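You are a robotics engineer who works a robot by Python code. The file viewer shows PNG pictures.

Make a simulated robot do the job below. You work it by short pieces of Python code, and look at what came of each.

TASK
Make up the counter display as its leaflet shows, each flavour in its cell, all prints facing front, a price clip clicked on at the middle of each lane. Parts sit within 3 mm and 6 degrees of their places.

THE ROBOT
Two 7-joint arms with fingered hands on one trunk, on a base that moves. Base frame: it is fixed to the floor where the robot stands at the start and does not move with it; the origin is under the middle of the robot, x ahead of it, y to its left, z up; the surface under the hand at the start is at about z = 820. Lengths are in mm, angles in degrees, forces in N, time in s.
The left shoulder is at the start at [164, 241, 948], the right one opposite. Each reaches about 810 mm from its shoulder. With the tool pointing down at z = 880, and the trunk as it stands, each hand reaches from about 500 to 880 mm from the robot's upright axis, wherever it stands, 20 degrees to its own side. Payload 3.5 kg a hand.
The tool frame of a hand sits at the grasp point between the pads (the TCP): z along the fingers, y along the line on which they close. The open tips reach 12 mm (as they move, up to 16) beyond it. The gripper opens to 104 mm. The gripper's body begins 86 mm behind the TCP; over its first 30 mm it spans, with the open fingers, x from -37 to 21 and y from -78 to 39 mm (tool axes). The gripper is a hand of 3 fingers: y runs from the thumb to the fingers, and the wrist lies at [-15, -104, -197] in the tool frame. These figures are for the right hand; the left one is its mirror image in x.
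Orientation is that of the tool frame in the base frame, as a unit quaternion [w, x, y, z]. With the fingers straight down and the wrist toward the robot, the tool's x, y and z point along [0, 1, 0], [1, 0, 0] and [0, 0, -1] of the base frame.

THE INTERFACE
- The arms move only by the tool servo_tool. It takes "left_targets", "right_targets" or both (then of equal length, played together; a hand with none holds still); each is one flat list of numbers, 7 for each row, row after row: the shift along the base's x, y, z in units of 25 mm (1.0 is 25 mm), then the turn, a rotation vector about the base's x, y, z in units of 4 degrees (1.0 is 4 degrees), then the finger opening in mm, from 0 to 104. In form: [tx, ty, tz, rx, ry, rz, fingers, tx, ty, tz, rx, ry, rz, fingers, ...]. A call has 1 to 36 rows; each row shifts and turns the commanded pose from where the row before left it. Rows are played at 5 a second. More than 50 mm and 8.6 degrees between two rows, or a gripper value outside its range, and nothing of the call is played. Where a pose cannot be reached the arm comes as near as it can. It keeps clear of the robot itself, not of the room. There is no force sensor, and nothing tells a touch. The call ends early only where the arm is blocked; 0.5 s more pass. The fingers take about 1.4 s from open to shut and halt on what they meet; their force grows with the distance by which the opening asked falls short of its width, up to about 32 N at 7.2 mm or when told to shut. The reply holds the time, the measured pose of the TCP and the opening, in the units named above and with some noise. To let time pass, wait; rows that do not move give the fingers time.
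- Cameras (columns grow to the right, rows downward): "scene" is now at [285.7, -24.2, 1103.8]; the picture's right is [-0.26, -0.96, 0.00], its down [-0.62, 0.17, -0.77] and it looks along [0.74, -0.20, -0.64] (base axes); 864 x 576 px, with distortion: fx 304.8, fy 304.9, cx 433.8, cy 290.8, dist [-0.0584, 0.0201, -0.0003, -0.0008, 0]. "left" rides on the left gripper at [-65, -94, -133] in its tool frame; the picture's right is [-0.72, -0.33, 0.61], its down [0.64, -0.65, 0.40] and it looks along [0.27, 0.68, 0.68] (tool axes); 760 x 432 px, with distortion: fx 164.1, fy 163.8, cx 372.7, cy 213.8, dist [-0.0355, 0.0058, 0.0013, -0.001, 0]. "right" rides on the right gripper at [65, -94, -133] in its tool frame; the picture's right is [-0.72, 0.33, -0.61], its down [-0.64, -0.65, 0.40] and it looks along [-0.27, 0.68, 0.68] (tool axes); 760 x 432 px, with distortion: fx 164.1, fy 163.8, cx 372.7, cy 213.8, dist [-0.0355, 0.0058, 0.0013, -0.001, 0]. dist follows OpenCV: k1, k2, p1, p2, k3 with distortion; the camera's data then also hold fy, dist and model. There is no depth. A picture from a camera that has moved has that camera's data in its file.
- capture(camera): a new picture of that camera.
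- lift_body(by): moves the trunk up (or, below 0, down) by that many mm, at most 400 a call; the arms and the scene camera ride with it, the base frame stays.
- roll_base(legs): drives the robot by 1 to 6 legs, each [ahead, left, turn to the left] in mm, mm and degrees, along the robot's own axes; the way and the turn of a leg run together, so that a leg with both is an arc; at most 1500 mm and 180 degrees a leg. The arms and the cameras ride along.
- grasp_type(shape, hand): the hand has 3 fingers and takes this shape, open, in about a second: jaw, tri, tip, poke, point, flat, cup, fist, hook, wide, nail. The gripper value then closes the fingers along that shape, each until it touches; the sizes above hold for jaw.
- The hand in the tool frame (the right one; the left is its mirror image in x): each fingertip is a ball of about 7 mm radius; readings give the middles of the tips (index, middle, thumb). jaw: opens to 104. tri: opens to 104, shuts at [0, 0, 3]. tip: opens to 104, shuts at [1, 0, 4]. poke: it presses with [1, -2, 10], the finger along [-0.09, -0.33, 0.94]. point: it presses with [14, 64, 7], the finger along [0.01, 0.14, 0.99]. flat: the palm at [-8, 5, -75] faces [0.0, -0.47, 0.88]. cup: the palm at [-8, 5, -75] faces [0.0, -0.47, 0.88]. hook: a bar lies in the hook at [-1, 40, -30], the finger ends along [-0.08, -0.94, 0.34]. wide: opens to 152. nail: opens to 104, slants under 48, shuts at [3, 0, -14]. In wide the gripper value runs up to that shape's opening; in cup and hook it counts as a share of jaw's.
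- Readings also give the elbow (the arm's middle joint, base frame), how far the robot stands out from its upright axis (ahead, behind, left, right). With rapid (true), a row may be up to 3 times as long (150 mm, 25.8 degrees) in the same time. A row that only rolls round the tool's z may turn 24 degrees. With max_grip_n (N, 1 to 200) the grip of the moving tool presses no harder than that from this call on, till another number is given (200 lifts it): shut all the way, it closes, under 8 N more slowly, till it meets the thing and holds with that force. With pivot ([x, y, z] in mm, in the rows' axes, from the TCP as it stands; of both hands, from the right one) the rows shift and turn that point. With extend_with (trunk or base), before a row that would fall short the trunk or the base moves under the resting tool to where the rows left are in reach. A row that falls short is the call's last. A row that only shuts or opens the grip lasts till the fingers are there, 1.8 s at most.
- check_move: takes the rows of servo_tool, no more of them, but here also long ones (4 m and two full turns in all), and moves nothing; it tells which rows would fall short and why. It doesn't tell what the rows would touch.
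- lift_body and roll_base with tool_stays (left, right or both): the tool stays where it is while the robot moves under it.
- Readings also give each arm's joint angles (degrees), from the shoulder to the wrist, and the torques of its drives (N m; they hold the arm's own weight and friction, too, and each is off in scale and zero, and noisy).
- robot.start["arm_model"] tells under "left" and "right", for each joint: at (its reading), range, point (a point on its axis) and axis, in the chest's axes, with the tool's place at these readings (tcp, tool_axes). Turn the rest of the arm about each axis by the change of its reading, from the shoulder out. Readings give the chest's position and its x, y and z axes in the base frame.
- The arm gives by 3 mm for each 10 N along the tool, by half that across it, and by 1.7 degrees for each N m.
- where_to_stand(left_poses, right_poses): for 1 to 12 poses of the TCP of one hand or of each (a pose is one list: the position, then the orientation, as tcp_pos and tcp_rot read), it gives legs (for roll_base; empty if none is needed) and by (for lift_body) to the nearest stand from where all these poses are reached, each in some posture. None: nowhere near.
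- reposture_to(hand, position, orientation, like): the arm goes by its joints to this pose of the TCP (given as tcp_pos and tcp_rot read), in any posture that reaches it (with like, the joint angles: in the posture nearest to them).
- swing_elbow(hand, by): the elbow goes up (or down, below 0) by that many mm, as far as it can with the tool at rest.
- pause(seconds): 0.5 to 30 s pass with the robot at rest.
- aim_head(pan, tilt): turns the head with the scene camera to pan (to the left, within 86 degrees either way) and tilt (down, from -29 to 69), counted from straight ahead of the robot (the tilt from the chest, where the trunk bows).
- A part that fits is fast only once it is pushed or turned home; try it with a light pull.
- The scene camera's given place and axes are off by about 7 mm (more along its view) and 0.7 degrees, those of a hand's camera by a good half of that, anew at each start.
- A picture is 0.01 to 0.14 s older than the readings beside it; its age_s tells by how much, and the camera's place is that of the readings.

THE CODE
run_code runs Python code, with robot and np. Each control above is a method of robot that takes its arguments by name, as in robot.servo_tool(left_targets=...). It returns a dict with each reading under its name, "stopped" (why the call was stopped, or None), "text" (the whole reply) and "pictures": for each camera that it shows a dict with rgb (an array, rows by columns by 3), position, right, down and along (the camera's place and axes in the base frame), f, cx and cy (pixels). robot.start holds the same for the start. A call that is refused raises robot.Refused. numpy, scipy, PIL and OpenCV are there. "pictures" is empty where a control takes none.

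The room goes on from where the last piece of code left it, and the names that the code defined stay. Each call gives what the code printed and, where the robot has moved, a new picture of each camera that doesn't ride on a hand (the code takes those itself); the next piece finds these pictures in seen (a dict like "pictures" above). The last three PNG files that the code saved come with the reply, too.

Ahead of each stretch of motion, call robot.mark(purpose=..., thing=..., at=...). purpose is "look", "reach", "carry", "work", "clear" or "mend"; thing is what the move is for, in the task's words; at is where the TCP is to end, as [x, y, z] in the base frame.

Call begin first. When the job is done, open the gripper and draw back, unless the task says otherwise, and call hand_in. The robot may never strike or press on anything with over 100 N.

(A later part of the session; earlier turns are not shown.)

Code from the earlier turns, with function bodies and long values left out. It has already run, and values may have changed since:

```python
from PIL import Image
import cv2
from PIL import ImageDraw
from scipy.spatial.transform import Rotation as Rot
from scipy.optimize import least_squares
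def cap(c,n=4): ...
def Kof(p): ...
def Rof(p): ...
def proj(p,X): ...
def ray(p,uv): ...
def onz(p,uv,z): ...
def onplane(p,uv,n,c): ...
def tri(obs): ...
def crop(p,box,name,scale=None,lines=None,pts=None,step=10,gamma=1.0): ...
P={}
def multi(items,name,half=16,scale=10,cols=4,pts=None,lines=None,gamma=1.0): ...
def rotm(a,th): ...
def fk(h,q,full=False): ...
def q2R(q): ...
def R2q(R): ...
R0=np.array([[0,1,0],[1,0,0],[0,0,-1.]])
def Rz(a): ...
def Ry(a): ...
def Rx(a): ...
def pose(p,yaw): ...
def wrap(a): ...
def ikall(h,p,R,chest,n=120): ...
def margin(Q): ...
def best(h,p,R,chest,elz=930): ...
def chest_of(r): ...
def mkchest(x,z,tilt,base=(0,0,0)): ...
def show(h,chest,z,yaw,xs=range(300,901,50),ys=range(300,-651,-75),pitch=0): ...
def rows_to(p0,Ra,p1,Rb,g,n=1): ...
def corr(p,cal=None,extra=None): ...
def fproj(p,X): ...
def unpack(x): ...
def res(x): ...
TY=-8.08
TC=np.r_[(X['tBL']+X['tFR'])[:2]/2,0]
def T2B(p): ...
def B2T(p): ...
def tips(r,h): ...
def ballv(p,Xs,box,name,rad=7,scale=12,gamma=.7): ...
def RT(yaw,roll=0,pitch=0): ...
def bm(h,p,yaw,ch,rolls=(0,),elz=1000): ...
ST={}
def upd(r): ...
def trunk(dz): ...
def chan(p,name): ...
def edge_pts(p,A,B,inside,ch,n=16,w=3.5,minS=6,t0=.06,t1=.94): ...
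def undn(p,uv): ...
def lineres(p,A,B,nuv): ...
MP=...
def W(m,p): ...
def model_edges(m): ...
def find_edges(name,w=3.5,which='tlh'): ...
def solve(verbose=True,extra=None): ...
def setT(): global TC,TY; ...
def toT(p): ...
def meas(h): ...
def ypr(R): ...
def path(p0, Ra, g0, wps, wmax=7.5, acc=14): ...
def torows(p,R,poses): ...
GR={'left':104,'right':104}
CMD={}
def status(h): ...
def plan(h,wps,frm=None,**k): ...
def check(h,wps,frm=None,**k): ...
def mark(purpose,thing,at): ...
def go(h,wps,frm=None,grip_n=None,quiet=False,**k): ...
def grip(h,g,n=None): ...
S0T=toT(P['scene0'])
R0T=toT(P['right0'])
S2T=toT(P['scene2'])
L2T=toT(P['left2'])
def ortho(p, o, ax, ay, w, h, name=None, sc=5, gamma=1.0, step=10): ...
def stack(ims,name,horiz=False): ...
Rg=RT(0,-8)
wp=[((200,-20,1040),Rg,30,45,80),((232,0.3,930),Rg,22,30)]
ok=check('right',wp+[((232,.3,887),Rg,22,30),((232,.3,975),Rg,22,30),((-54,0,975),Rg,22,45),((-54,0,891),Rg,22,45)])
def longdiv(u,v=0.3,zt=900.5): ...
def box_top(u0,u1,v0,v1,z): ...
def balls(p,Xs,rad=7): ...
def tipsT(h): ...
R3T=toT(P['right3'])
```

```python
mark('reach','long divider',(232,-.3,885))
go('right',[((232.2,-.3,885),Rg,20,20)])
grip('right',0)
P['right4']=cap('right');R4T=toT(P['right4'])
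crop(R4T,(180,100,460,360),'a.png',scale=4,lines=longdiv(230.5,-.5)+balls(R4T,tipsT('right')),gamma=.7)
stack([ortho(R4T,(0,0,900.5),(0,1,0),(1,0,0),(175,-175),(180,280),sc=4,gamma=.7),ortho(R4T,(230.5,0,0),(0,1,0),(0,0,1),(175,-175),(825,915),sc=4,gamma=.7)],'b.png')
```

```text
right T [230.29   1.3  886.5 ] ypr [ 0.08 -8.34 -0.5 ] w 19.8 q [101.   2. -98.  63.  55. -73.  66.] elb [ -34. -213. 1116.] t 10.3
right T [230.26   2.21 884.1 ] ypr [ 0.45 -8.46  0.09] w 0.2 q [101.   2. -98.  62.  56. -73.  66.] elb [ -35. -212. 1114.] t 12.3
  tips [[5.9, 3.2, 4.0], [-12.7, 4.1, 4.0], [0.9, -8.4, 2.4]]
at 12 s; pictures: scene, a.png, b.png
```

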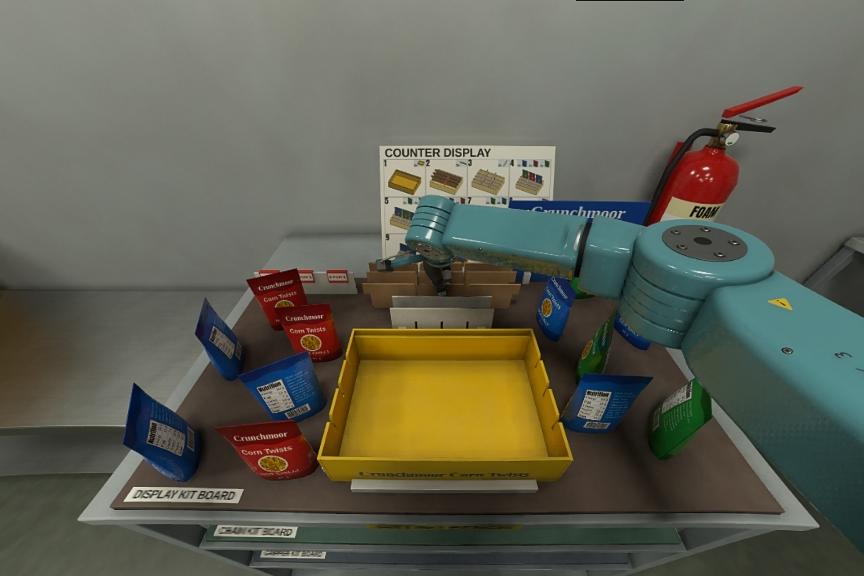

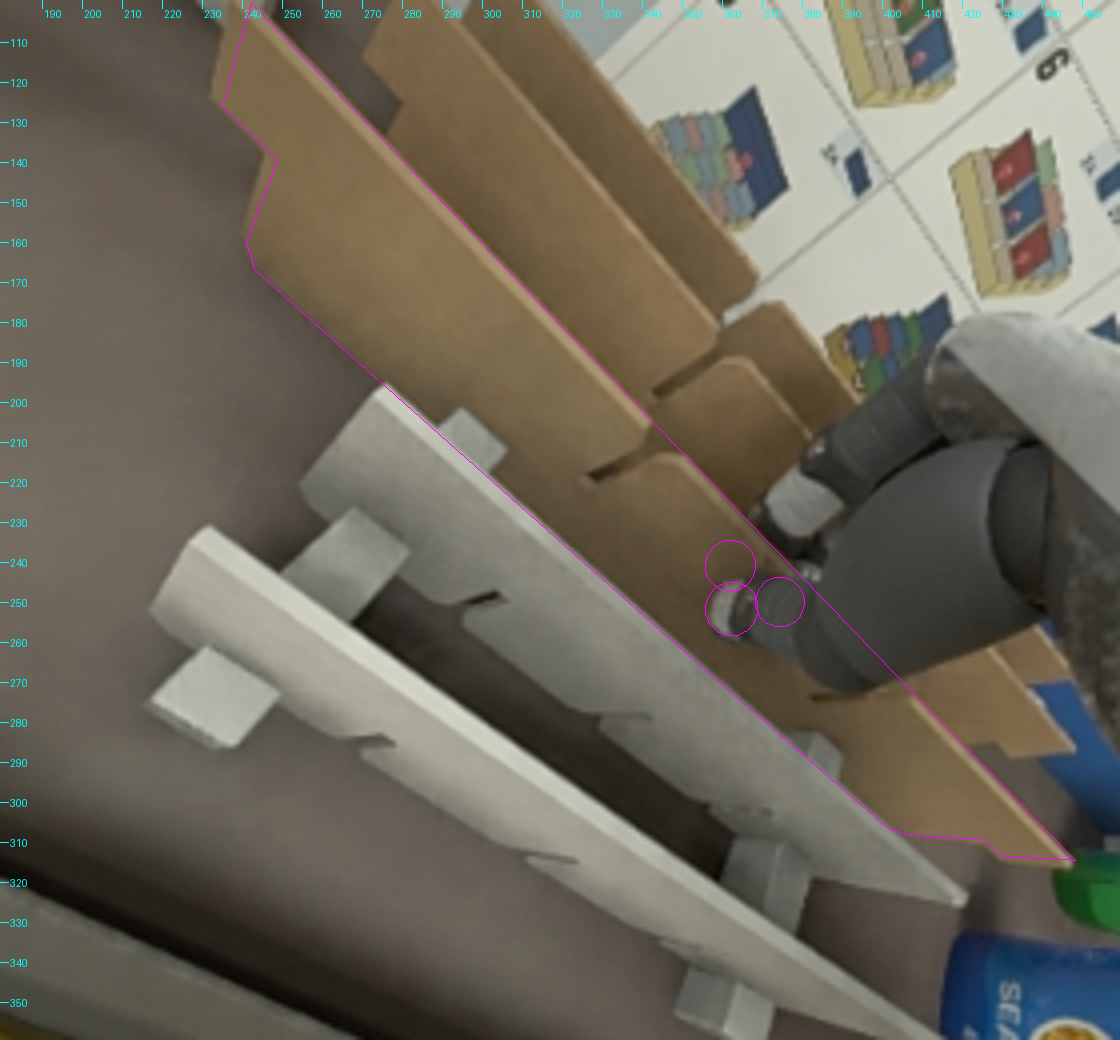

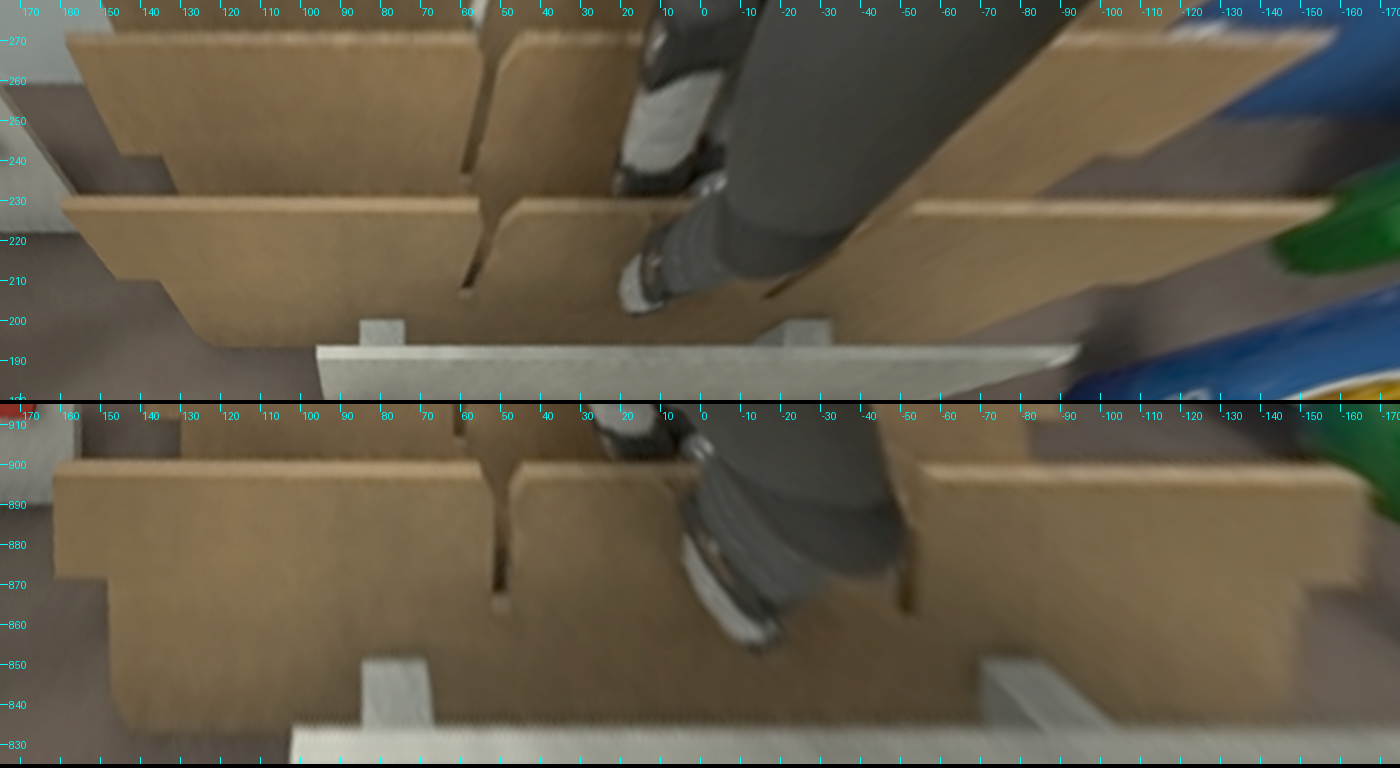

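```python
mark('carry','long divider',(-52,1,968))
p,R=meas('right')
go('right',[((p[0],p[1],985),Rg,0,25,18),((-52,1,985),Rg,0,45,15),((-52,1,968),Rg,0,20)])
P['right5']=cap('right');P['scene5']=cap('scene');P['left5']=cap('left');R5T=toT(P['right5']);S5T=toT(P['scene5'])
print(ST['right_fingertips'])
crop(R5T,(100,0,520,432),'a.png',scale=3,step=20,lines=longdiv(-55.5,0,984.5)+box_top(-105,105,151,-151,905.7),gamma=.7)
crop(S5T,(270,250,620,520),'b.png',scale=4,step=20,lines=longdiv(-55.5,0,984.5)+box_top(-105,105,151,-151,905.7),gamma=.7)
```

```text
right T [-50.3   -1.92 967.3 ] ypr [-0.54 -7.63 -0.25] w 0.2 q [125.   7. -96. 128.  78. -99. 118.] elb [ -54. -242. 1233.] t 15.5
[[5.9, 3.2, 4.0], [-10.5, 2.2, 4.7], [0.9, -8.4, 2.4]]
at 15 s; pictures: scene, a.png, b.png
```

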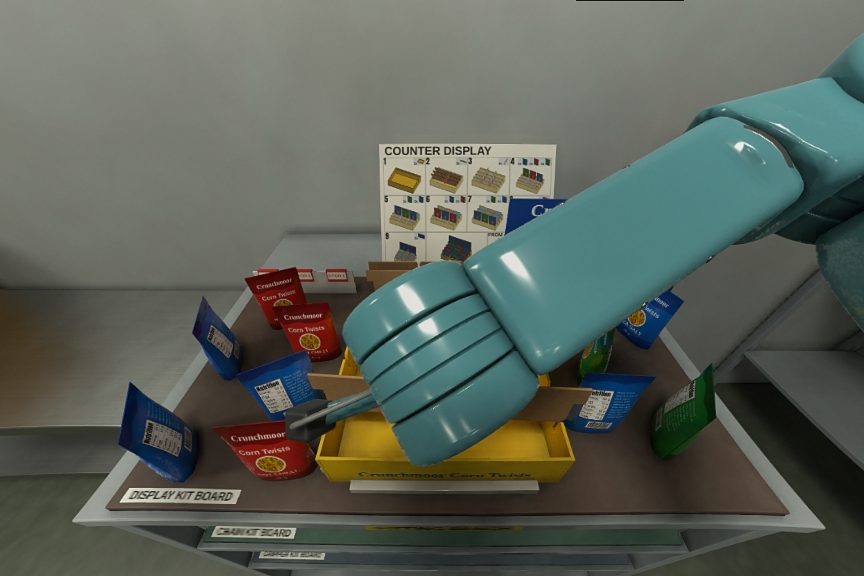

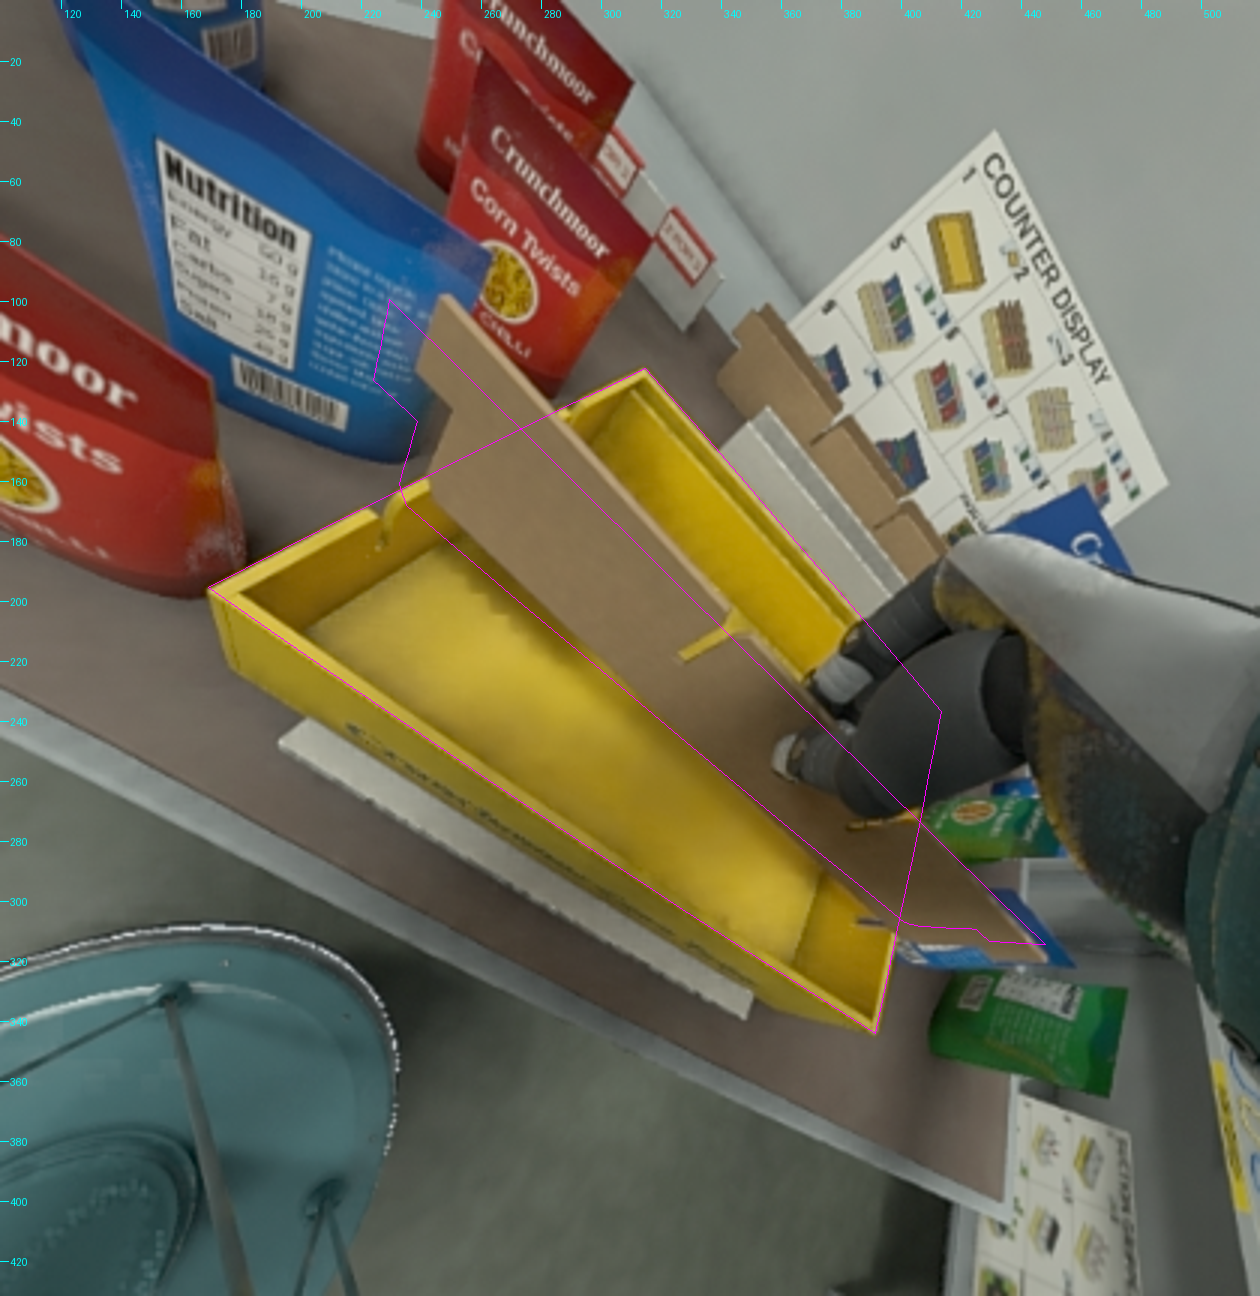

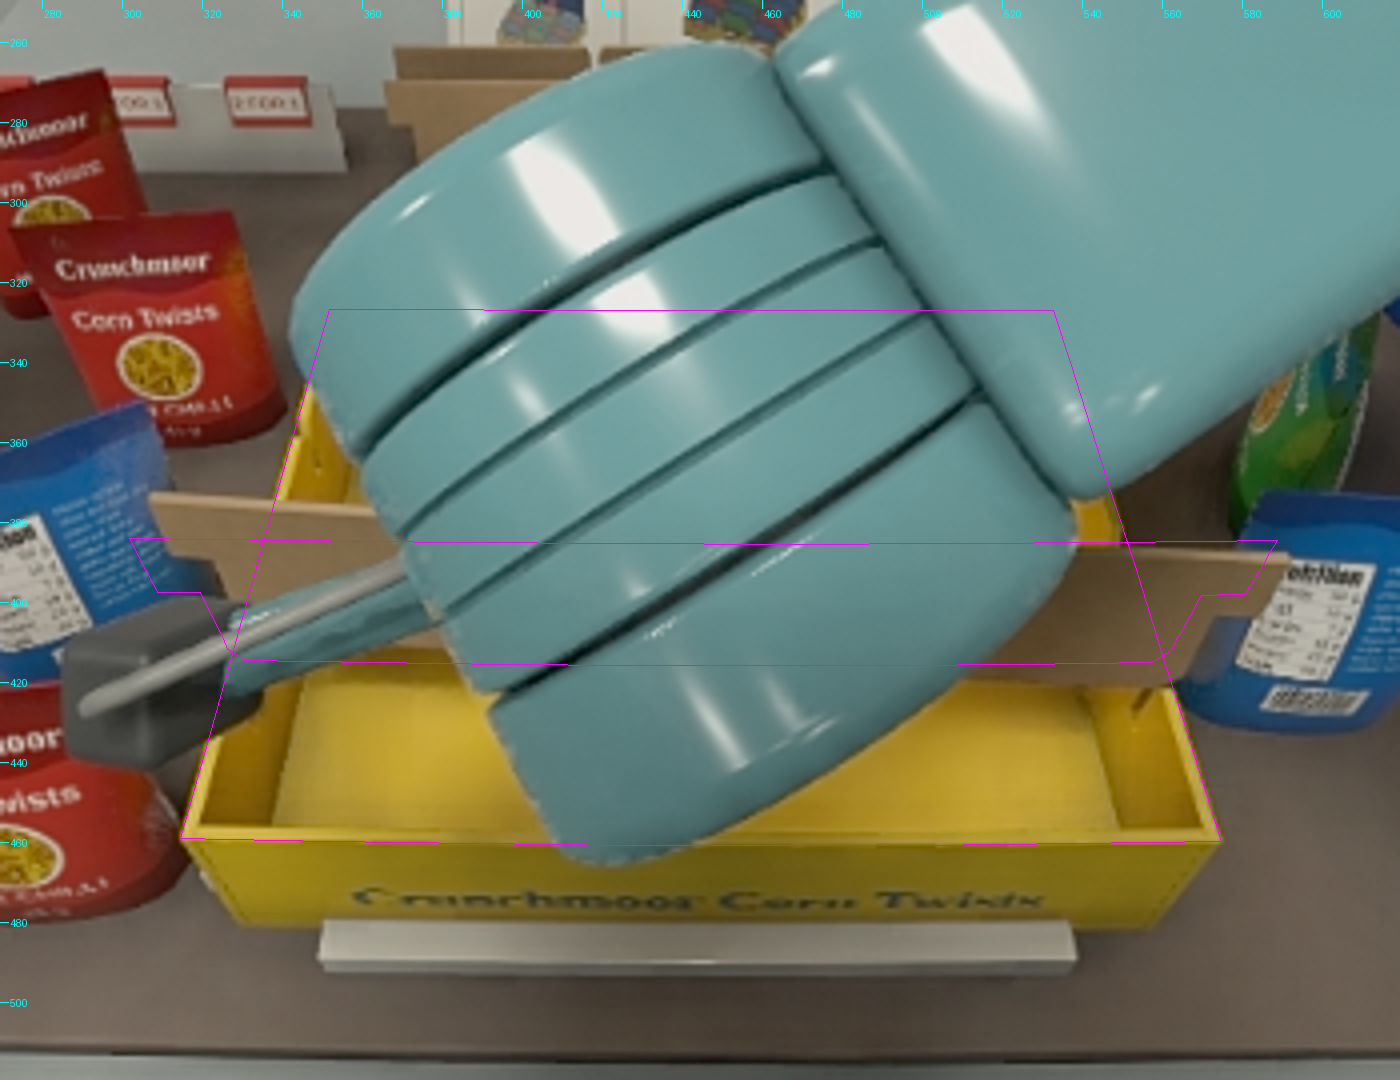

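```python
def Rypr(a): return Rot.from_euler('ZXY',a,degrees=True).as_matrix()
def place(x,pts): return np.array(pts,float)@Rypr(x[3:]).T+x[:3]
def fitpose(x0,ob=(),eo=(),sig=None,show=True):
    x0=np.array(x0,float)
    def f(x):
        r=[(fproj(p,place(x,[m]))[0]-uv)/.5 for p,m,uv in ob]
        for p,A,B,nuv in eo:
            e=lineres(p,*place(x,[A,B]),nuv)/.3; r.append(np.sign(e)*np.sqrt(np.log1p(e*e))*np.sqrt(3/len(e)))
        r.append((x-x0)/(np.array([20,20,20,10,10,10.]) if sig is None else np.array(sig)))
        return np.concatenate(r)
    s=least_squares(f,x0); sd=np.sqrt(np.diag(np.linalg.inv(s.jac.T@s.jac)))
    if show: print('pose',s.x,'+-',sd,'res',[np.round(fproj(p,place(s.x,[m]))[0]-uv,1).tolist() for p,m,uv in ob],[round(float(np.median(lineres(p,*place(s.x,[A,B]),n))),1) for p,A,B,n in eo])
    return s.x
LD=np.array([(-1.5,a,b) for a,b in [(158,0),(158,-28),(145,-28),(145,-61),(141,-68),(-141,-68),(-145,-61),(-145,-28),(-158,-28),(-158,0),(158,0)]])
LDt=np.array([(-1.5,158,0),(1.5,158,0),(1.5,-158,0),(-1.5,-158,0)])
L5T=toT(P['left5'])
multi([(R5T,(247,99)),(R5T,(243,128)),(R5T,(245,162)),(R5T,(445,318)),(S5T,(310,380)),(S5T,(586,395)),(S5T,(566,414)),(R5T,(405,310))],'a.png',scale=11,gamma=.7)
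crop(L5T,(460,220,700,400),'b.png',scale=5,lines=box_top(-105,105,151,-151,905.7),gamma=.7)
```

```text
at 15 s; pictures: a.png, b.png
```

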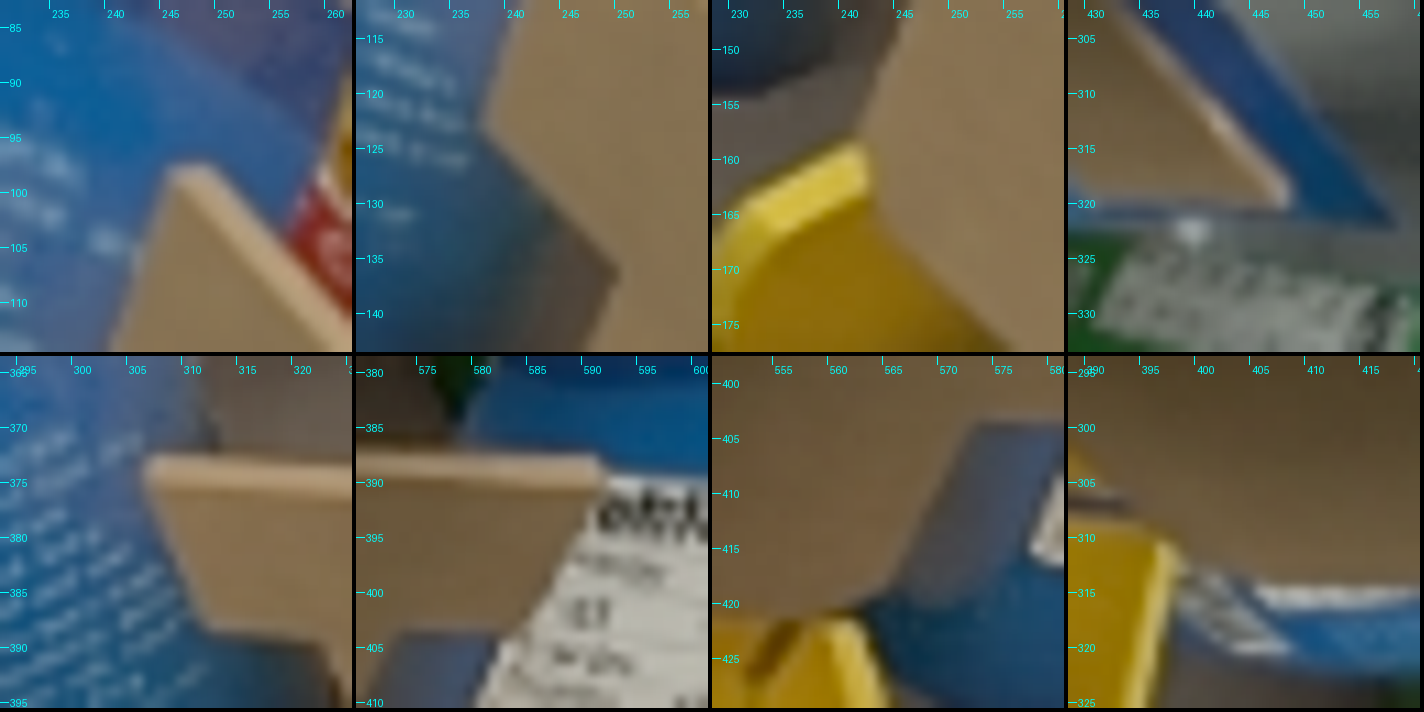

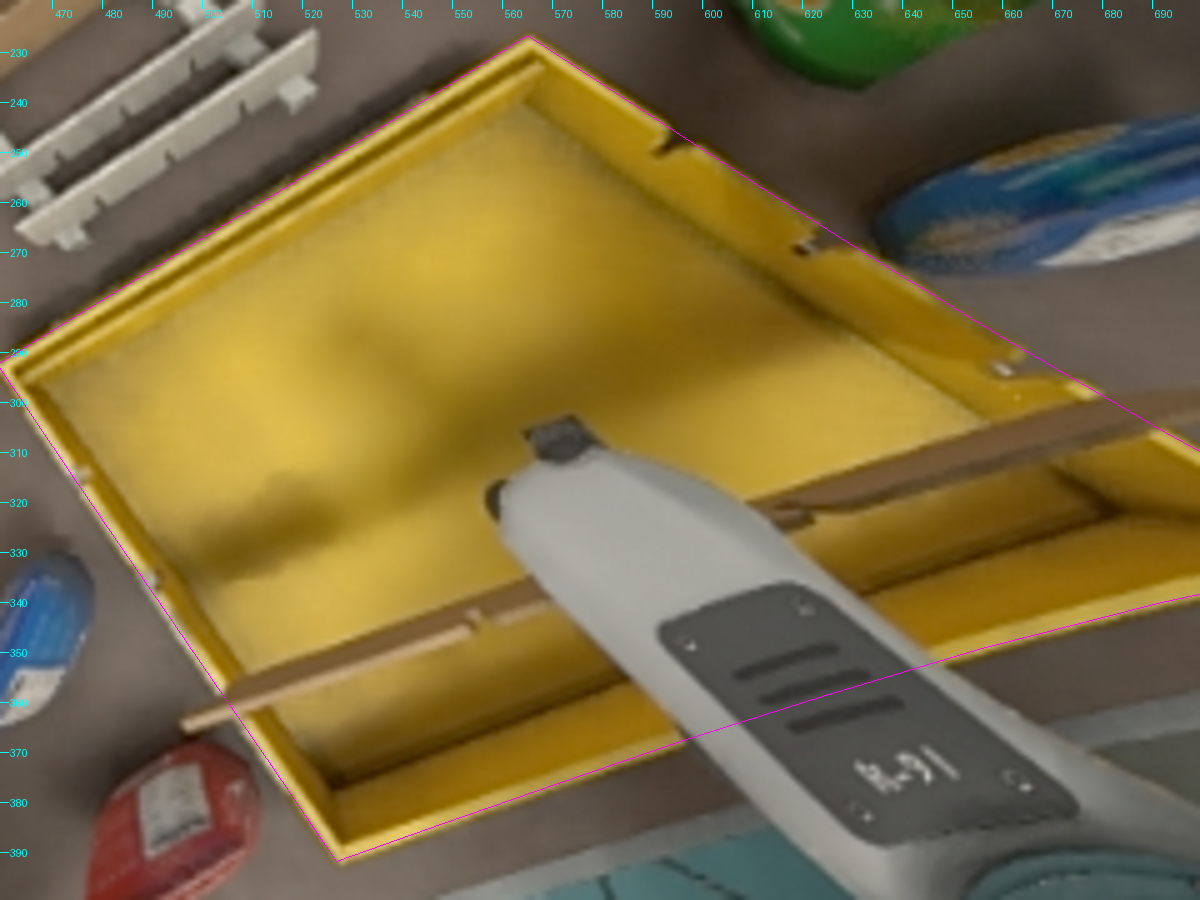

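```python
ob=[(R5T,(-1.5,158,0),(245.8,97.9)),(R5T,(1.5,158,0),(249.8,97.4)),(R5T,(-1.5,158,-28),(237.8,123.8)),(R5T,(-1.5,145,-28),(250.6,137)),(R5T,(-1.5,-158,0),(448,320.8)),
(S5T,(-1.5,158,0),(306.3,375)),(S5T,(-1.5,158,-28),(312.3,388.7)),(S5T,(-1.5,145,-28),(322.3,389.8)),(S5T,(-1.5,-158,0),(592.5,389.7)),(S5T,(-1.5,-158,-28),(584,404)),(S5T,(-1.5,-145,-28),(573.3,403.5)),(S5T,(-1.5,-145,-61),(565.3,418)),
(L5T,(0,158,0),(495.8,365))]
xd=fitpose([-54,0,984,-3,0,0],ob)
print(place(xd,[(0,158,0),(0,-158,0),(0,145,-68),(0,-145,-68)]))
crop(R5T,(200,80,480,360),'a.png',scale=4,step=20,lines=[place(xd,LD)],gamma=.7)
p,R=meas('right'); print('in hand',R.T@(xd[:3]-p))
```

```text
pose [-52.79  -1.28 986.55  -3.3    0.01   1.57] +- [0.25 0.34 0.26 0.13 0.18 0.51] res [[0.3, -0.4], [-0.1, -0.3], [0.1, -0.1], [0.2, 0.0], [1.2, -0.1], [0.1, 0.2], [0.5, 0.7], [1.0, 0.3], [-0.5, 0.3], [-0.1, 0.0], [-0.8, 0.1], [-0.7, 0.3], [0.7, 0.0]] []
[[ -43.7   156.46  986.58]
 [ -61.87 -159.02  986.52]
 [ -46.31  143.6   918.61]
 [ -62.99 -145.92  918.55]]
in hand [ -1.95  -2.41 -19.17]
at 15 s; pictures: a.png
```

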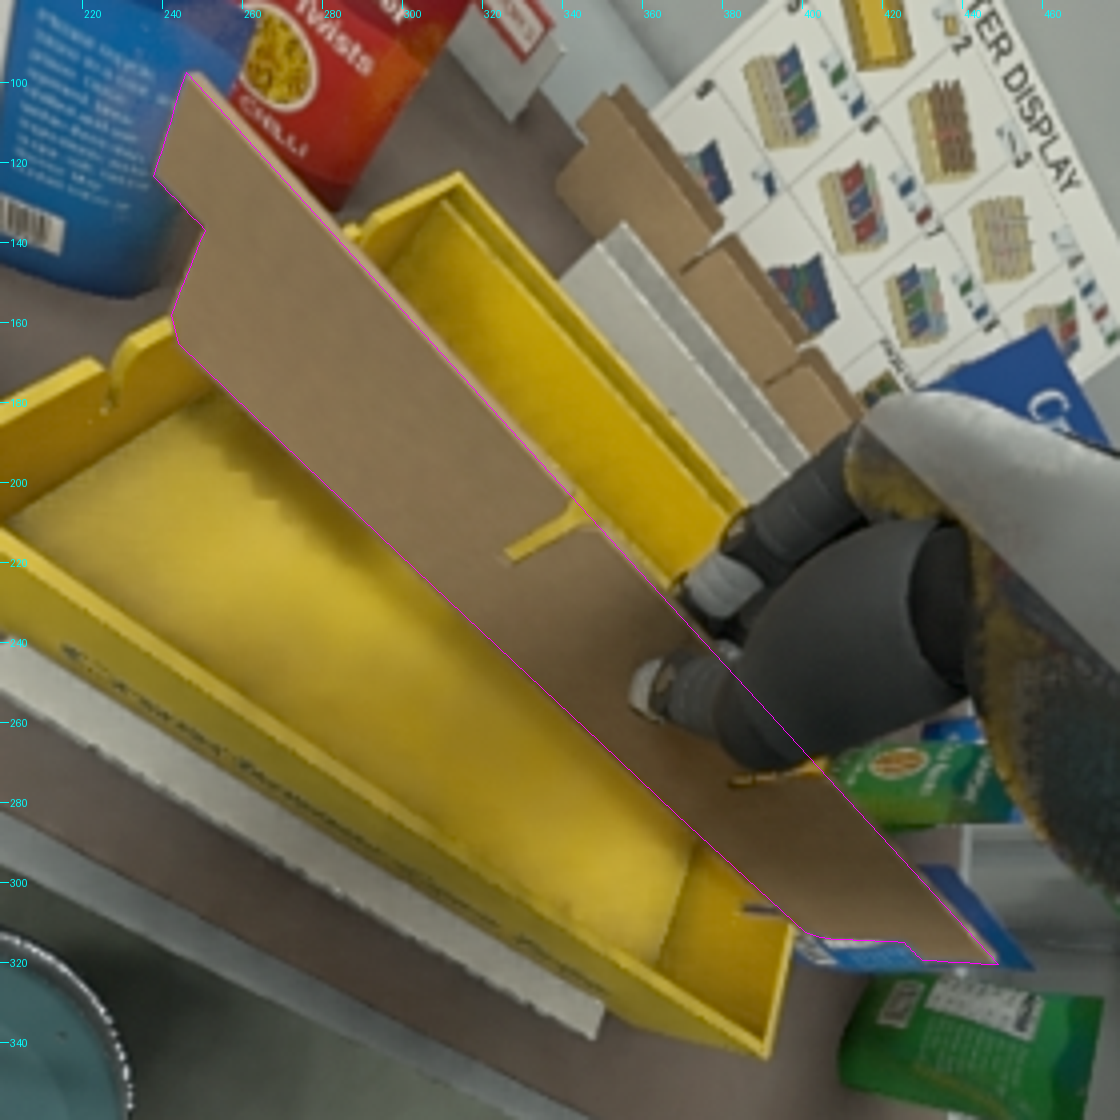

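```python
def attach(h,x):
    p,R=meas(h); Ro=Rypr(x[3:]); return (R.T@(x[:3]-p),R.T@Ro)
def hand_for(att,pos,a=(0,0,0)):
    R=Rypr(a)@att[1].T; return np.array(pos,float)-R@att[0],R
def obj_now(h,att):
    p,R=meas(h); return np.r_[p+R@att[0],Rot.from_matrix(R@att[1]).as_euler('ZXY',degrees=True)]
att=attach('right',xd)
mark('carry','long divider',hand_for(att,(-54,0,939))[0])
go('right',[(*hand_for(att,(-54,0,980)),0,8,3),(*hand_for(att,(-54,0,939)),0,12)])
xd=obj_now('right',att);print(xd)
P['right6']=cap('right');P['scene6']=cap('scene');P['left6']=cap('left');R6T,S6T,L6T=[toT(P[c+'6']) for c in('right','scene','left')]
ims=[]
for p,m in((R6T,(0,150,-28)),(R6T,(0,-150,-28)),(S6T,(0,150,-28)),(S6T,(0,-150,-28)),(L6T,(0,150,-28)),(L6T,(0,-150,-28))):
    ims.append((p,fproj(p,place(xd,[m]))[0]))
multi(ims,'a.png',half=30,scale=8,cols=3,lines=[place(xd,LD)],gamma=.7)
```

```text
right T [-51.93  -0.33 921.  ] ypr [ 2.6  -7.63 -1.91] w 0.2 q [ 120.    5. -103.  131.   67.  -97.  121.] elb [ -47. -233. 1207.] t 16.9
[-55.01   0.13 940.17   0.07   0.09  -0.07]
at 17 s; pictures: scene, a.png
```

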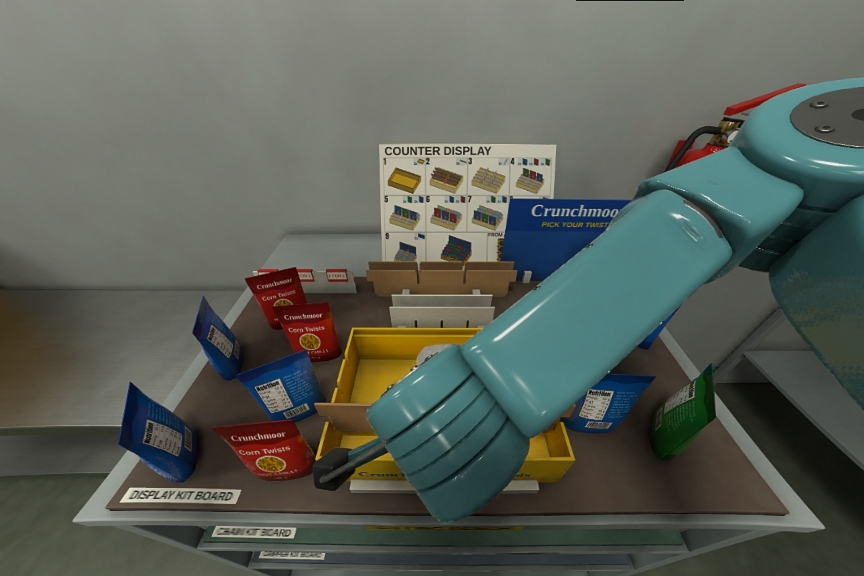

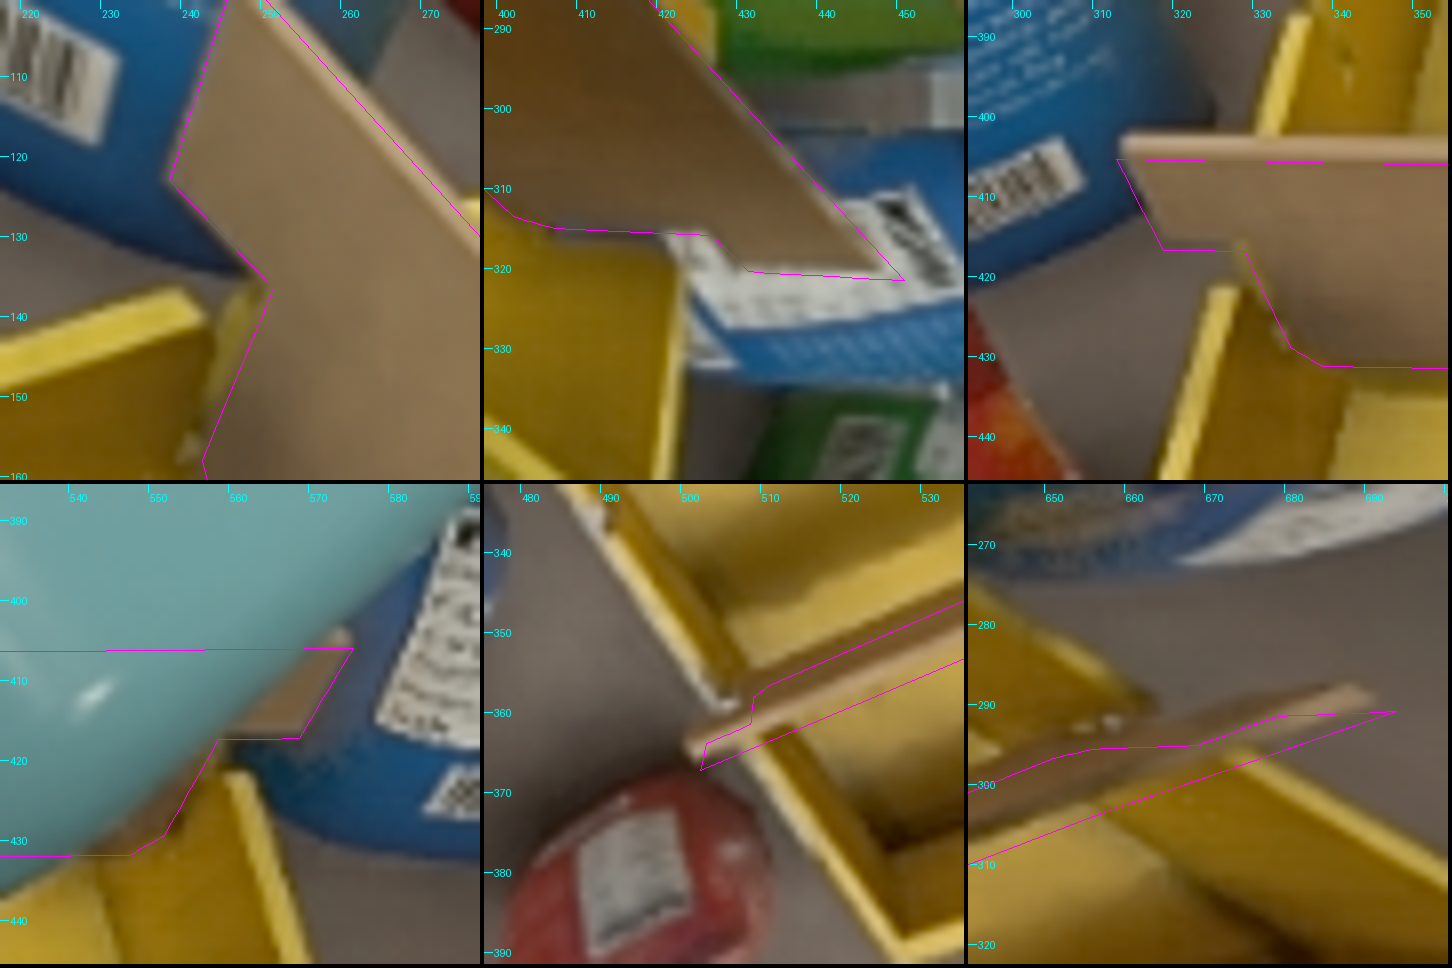

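```python
mark('work','long divider',hand_for(att,(-54.3,0,903.5))[0])
go('right',[(*hand_for(att,(-54.3,0,903.5)),0,8)])
xd=obj_now('right',att);print(xd, ST['right_joint torques'])
P['right7']=cap('right');P['scene7']=cap('scene');P['left7']=cap('left');R6T,S6T,L6T=[toT(P[c+'7']) for c in('right','scene','left')]
ims=[]
for p,m in((R6T,(0,150,-10)),(R6T,(0,-150,-10)),(S6T,(0,150,-10)),(S6T,(0,-150,-10)),(L6T,(0,150,-10)),(L6T,(0,-150,-10))):
    ims.append((p,fproj(p,place(xd,[m]))[0]))
multi(ims,'a.png',half=30,scale=8,cols=3,lines=[place(np.array([-54,0,904.5,0,0,0]),LD)],gamma=.7)
```

```text
right T [-50.56   0.67 886.4 ] ypr [ 2.75 -7.71 -1.98] w 0.2 q [ 116.    4. -108.  130.   61.  -96.  124.] elb [ -40. -225. 1185.] t 18.4
[-53.66   1.15 905.57   0.23   0.01  -0.15] [9.14, 0.81, 4.09, -0.8, -0.24, -0.11, 0.06]
at 18 s; pictures: scene, a.png
```

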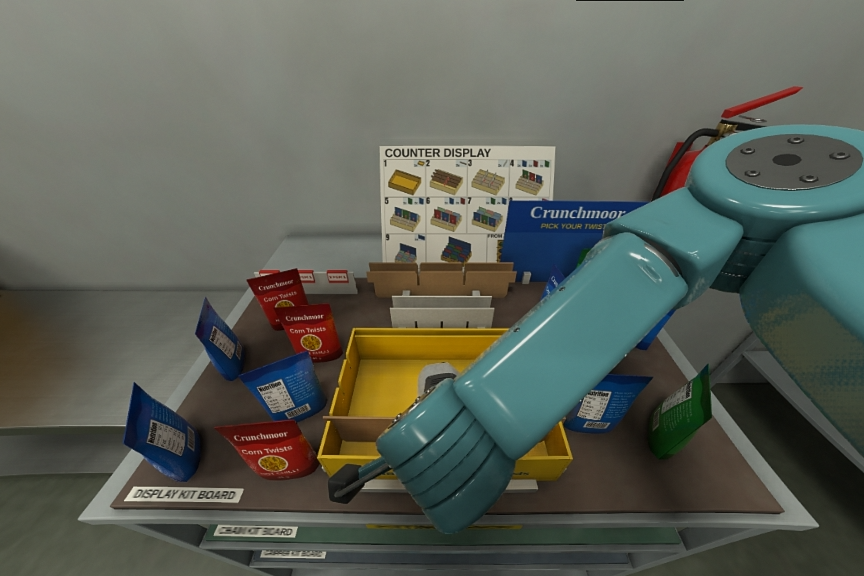

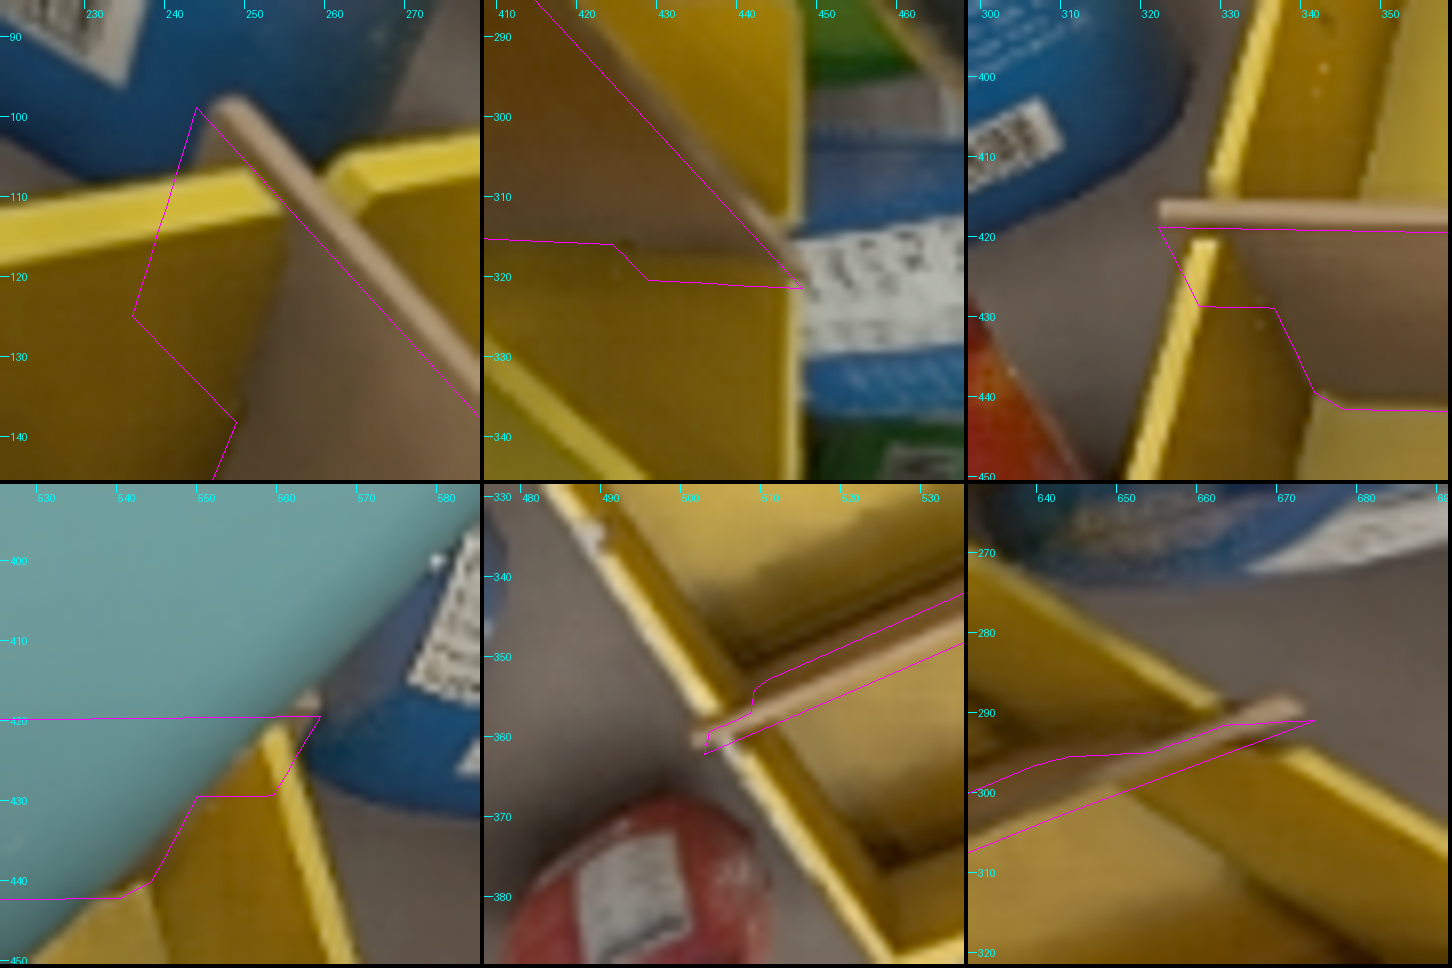

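```python
p,R=CMD['right']
mark('clear','long divider',p+[0,0,50])
grip('right',16)
Rg=RT(0,0)
mark('reach','long divider',(270,-.5,922))
go('right',[(p+[0,0,65],R,16,25,25),((270,-.5,955),Rg,13,45,25),((270,-.5,922),Rg,13,25)],frm=(p,R))
P['right8']=cap('right');R8=toT(P['right8']);print(ST['right_fingertips'])
stack([ortho(R8,(0,0,900.5),(0,1,0),(1,0,0),(175,-175),(140,320),sc=4,gamma=.7)],'b.png')
```

```text
right T [-51.04  -0.2  884.9 ] ypr [ 2.61 -7.79 -1.75] w 14.1 q [ 115.    4. -109.  130.   61.  -96.  124.] elb [ -42. -223. 1186.] t 19.8
  tips [[5.7, 14.8, 3.4], [-12.0, 14.6, 3.9], [0.0, -15.4, 3.6]]
right T [270.97  -0.04 921.3 ] ypr [ 0.14 -0.48 -0.03] w 12.2 q [ 106.    1. -100.   51.   69.  -63.   58.] elb [ -38. -207. 1138.] t 22.7
[[5.5, 13.6, 4.1], [-10.7, 13.0, 4.3], [0.4, -14.7, 3.1]]
at 23 s; pictures: scene, b.png
```

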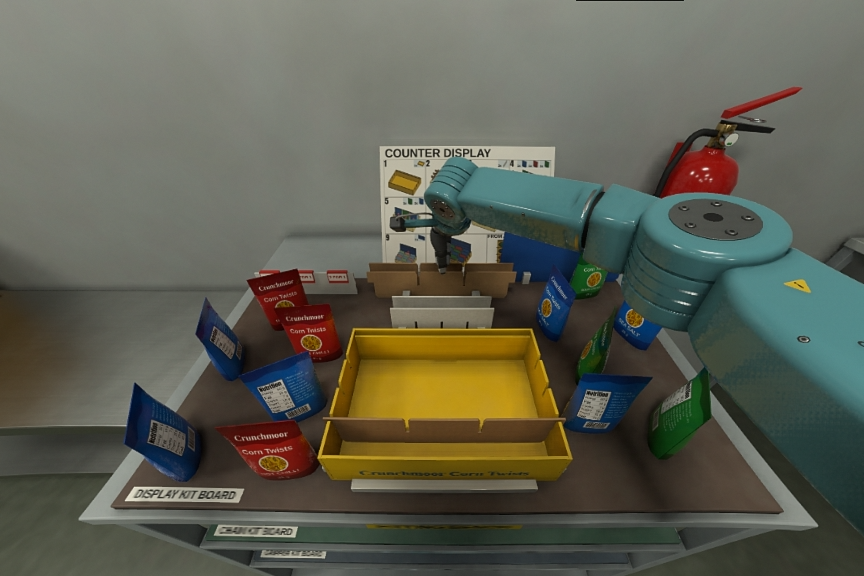

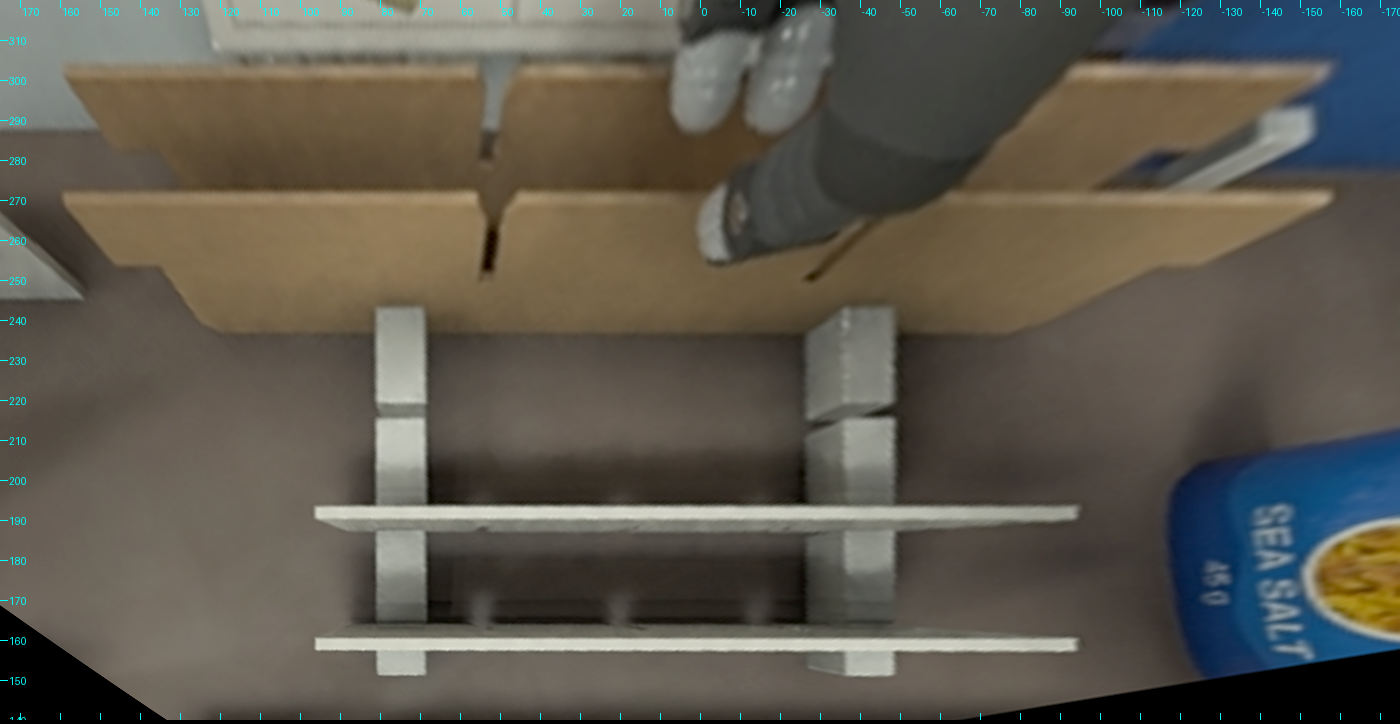

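```python
go('right',[((269.5,.3,890),Rg,13,18)])
grip('right',0)
p,R=CMD['right']
Rp=RT(2.5,0)
mark('carry','long divider',(-2.5,0,972))
go('right',[(p+[0,0,100],Rg,0,25,18),((-2.5,0,990),Rp,0,45,15),((-2.5,0,972),Rp,0,20)],frm=(p,R))
def shots(i,cams=('right','scene','left')):
    out=[]
    for c in cams: P[c+str(i)]=cap(c); out.append(toT(P[c+str(i)]))
    return out
Rv,Sv,Lv=shots(9)
p,R=meas('right'); xd=np.r_[p+[-2.5,0,12],0,0,0]
def tiles(xd,spec,name='a.png',**k): multi([(p,fproj(p,place(xd,[m]))[0]) for p,m in spec],name,**k)
def ldtiles(): tiles(xd,[(Rv,(0,155,-14)),(Rv,(0,145,-55)),(Rv,(0,-150,-14)),(Sv,(0,152,-25)),(Sv,(0,-152,-25)),(Lv,(0,150,0))],half=24,scale=10,cols=3,gamma=.7,lines=[place(xd,LD)])
ldtiles()
```

```text
right T [269.24   0.12 890.8 ] ypr [0.14 0.   0.  ] w 11.7 q [ 104.    1. -104.   52.   68.  -59.   61.] elb [ -36. -208. 1128.] t 23.8
right T [270.55   0.1  891.3 ] ypr [ 0.14 -0.01  0.16] w 0.2 q [ 104.    1. -104.   52.   68.  -59.   61.] elb [ -36. -208. 1128.] t 24.8
  tips [[7.0, 7.0, 3.8], [-11.3, 5.9, 4.0], [0.6, -6.1, 3.5]]
right T [ -2.72  -1.28 971.5 ] ypr [2.33 0.47 0.35] w 0.2 q [122.  17. -98. 126.  70. -87. 108.] elb [ -59. -293. 1224.] t 27.9
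at 28 s; pictures: scene, a.png
```

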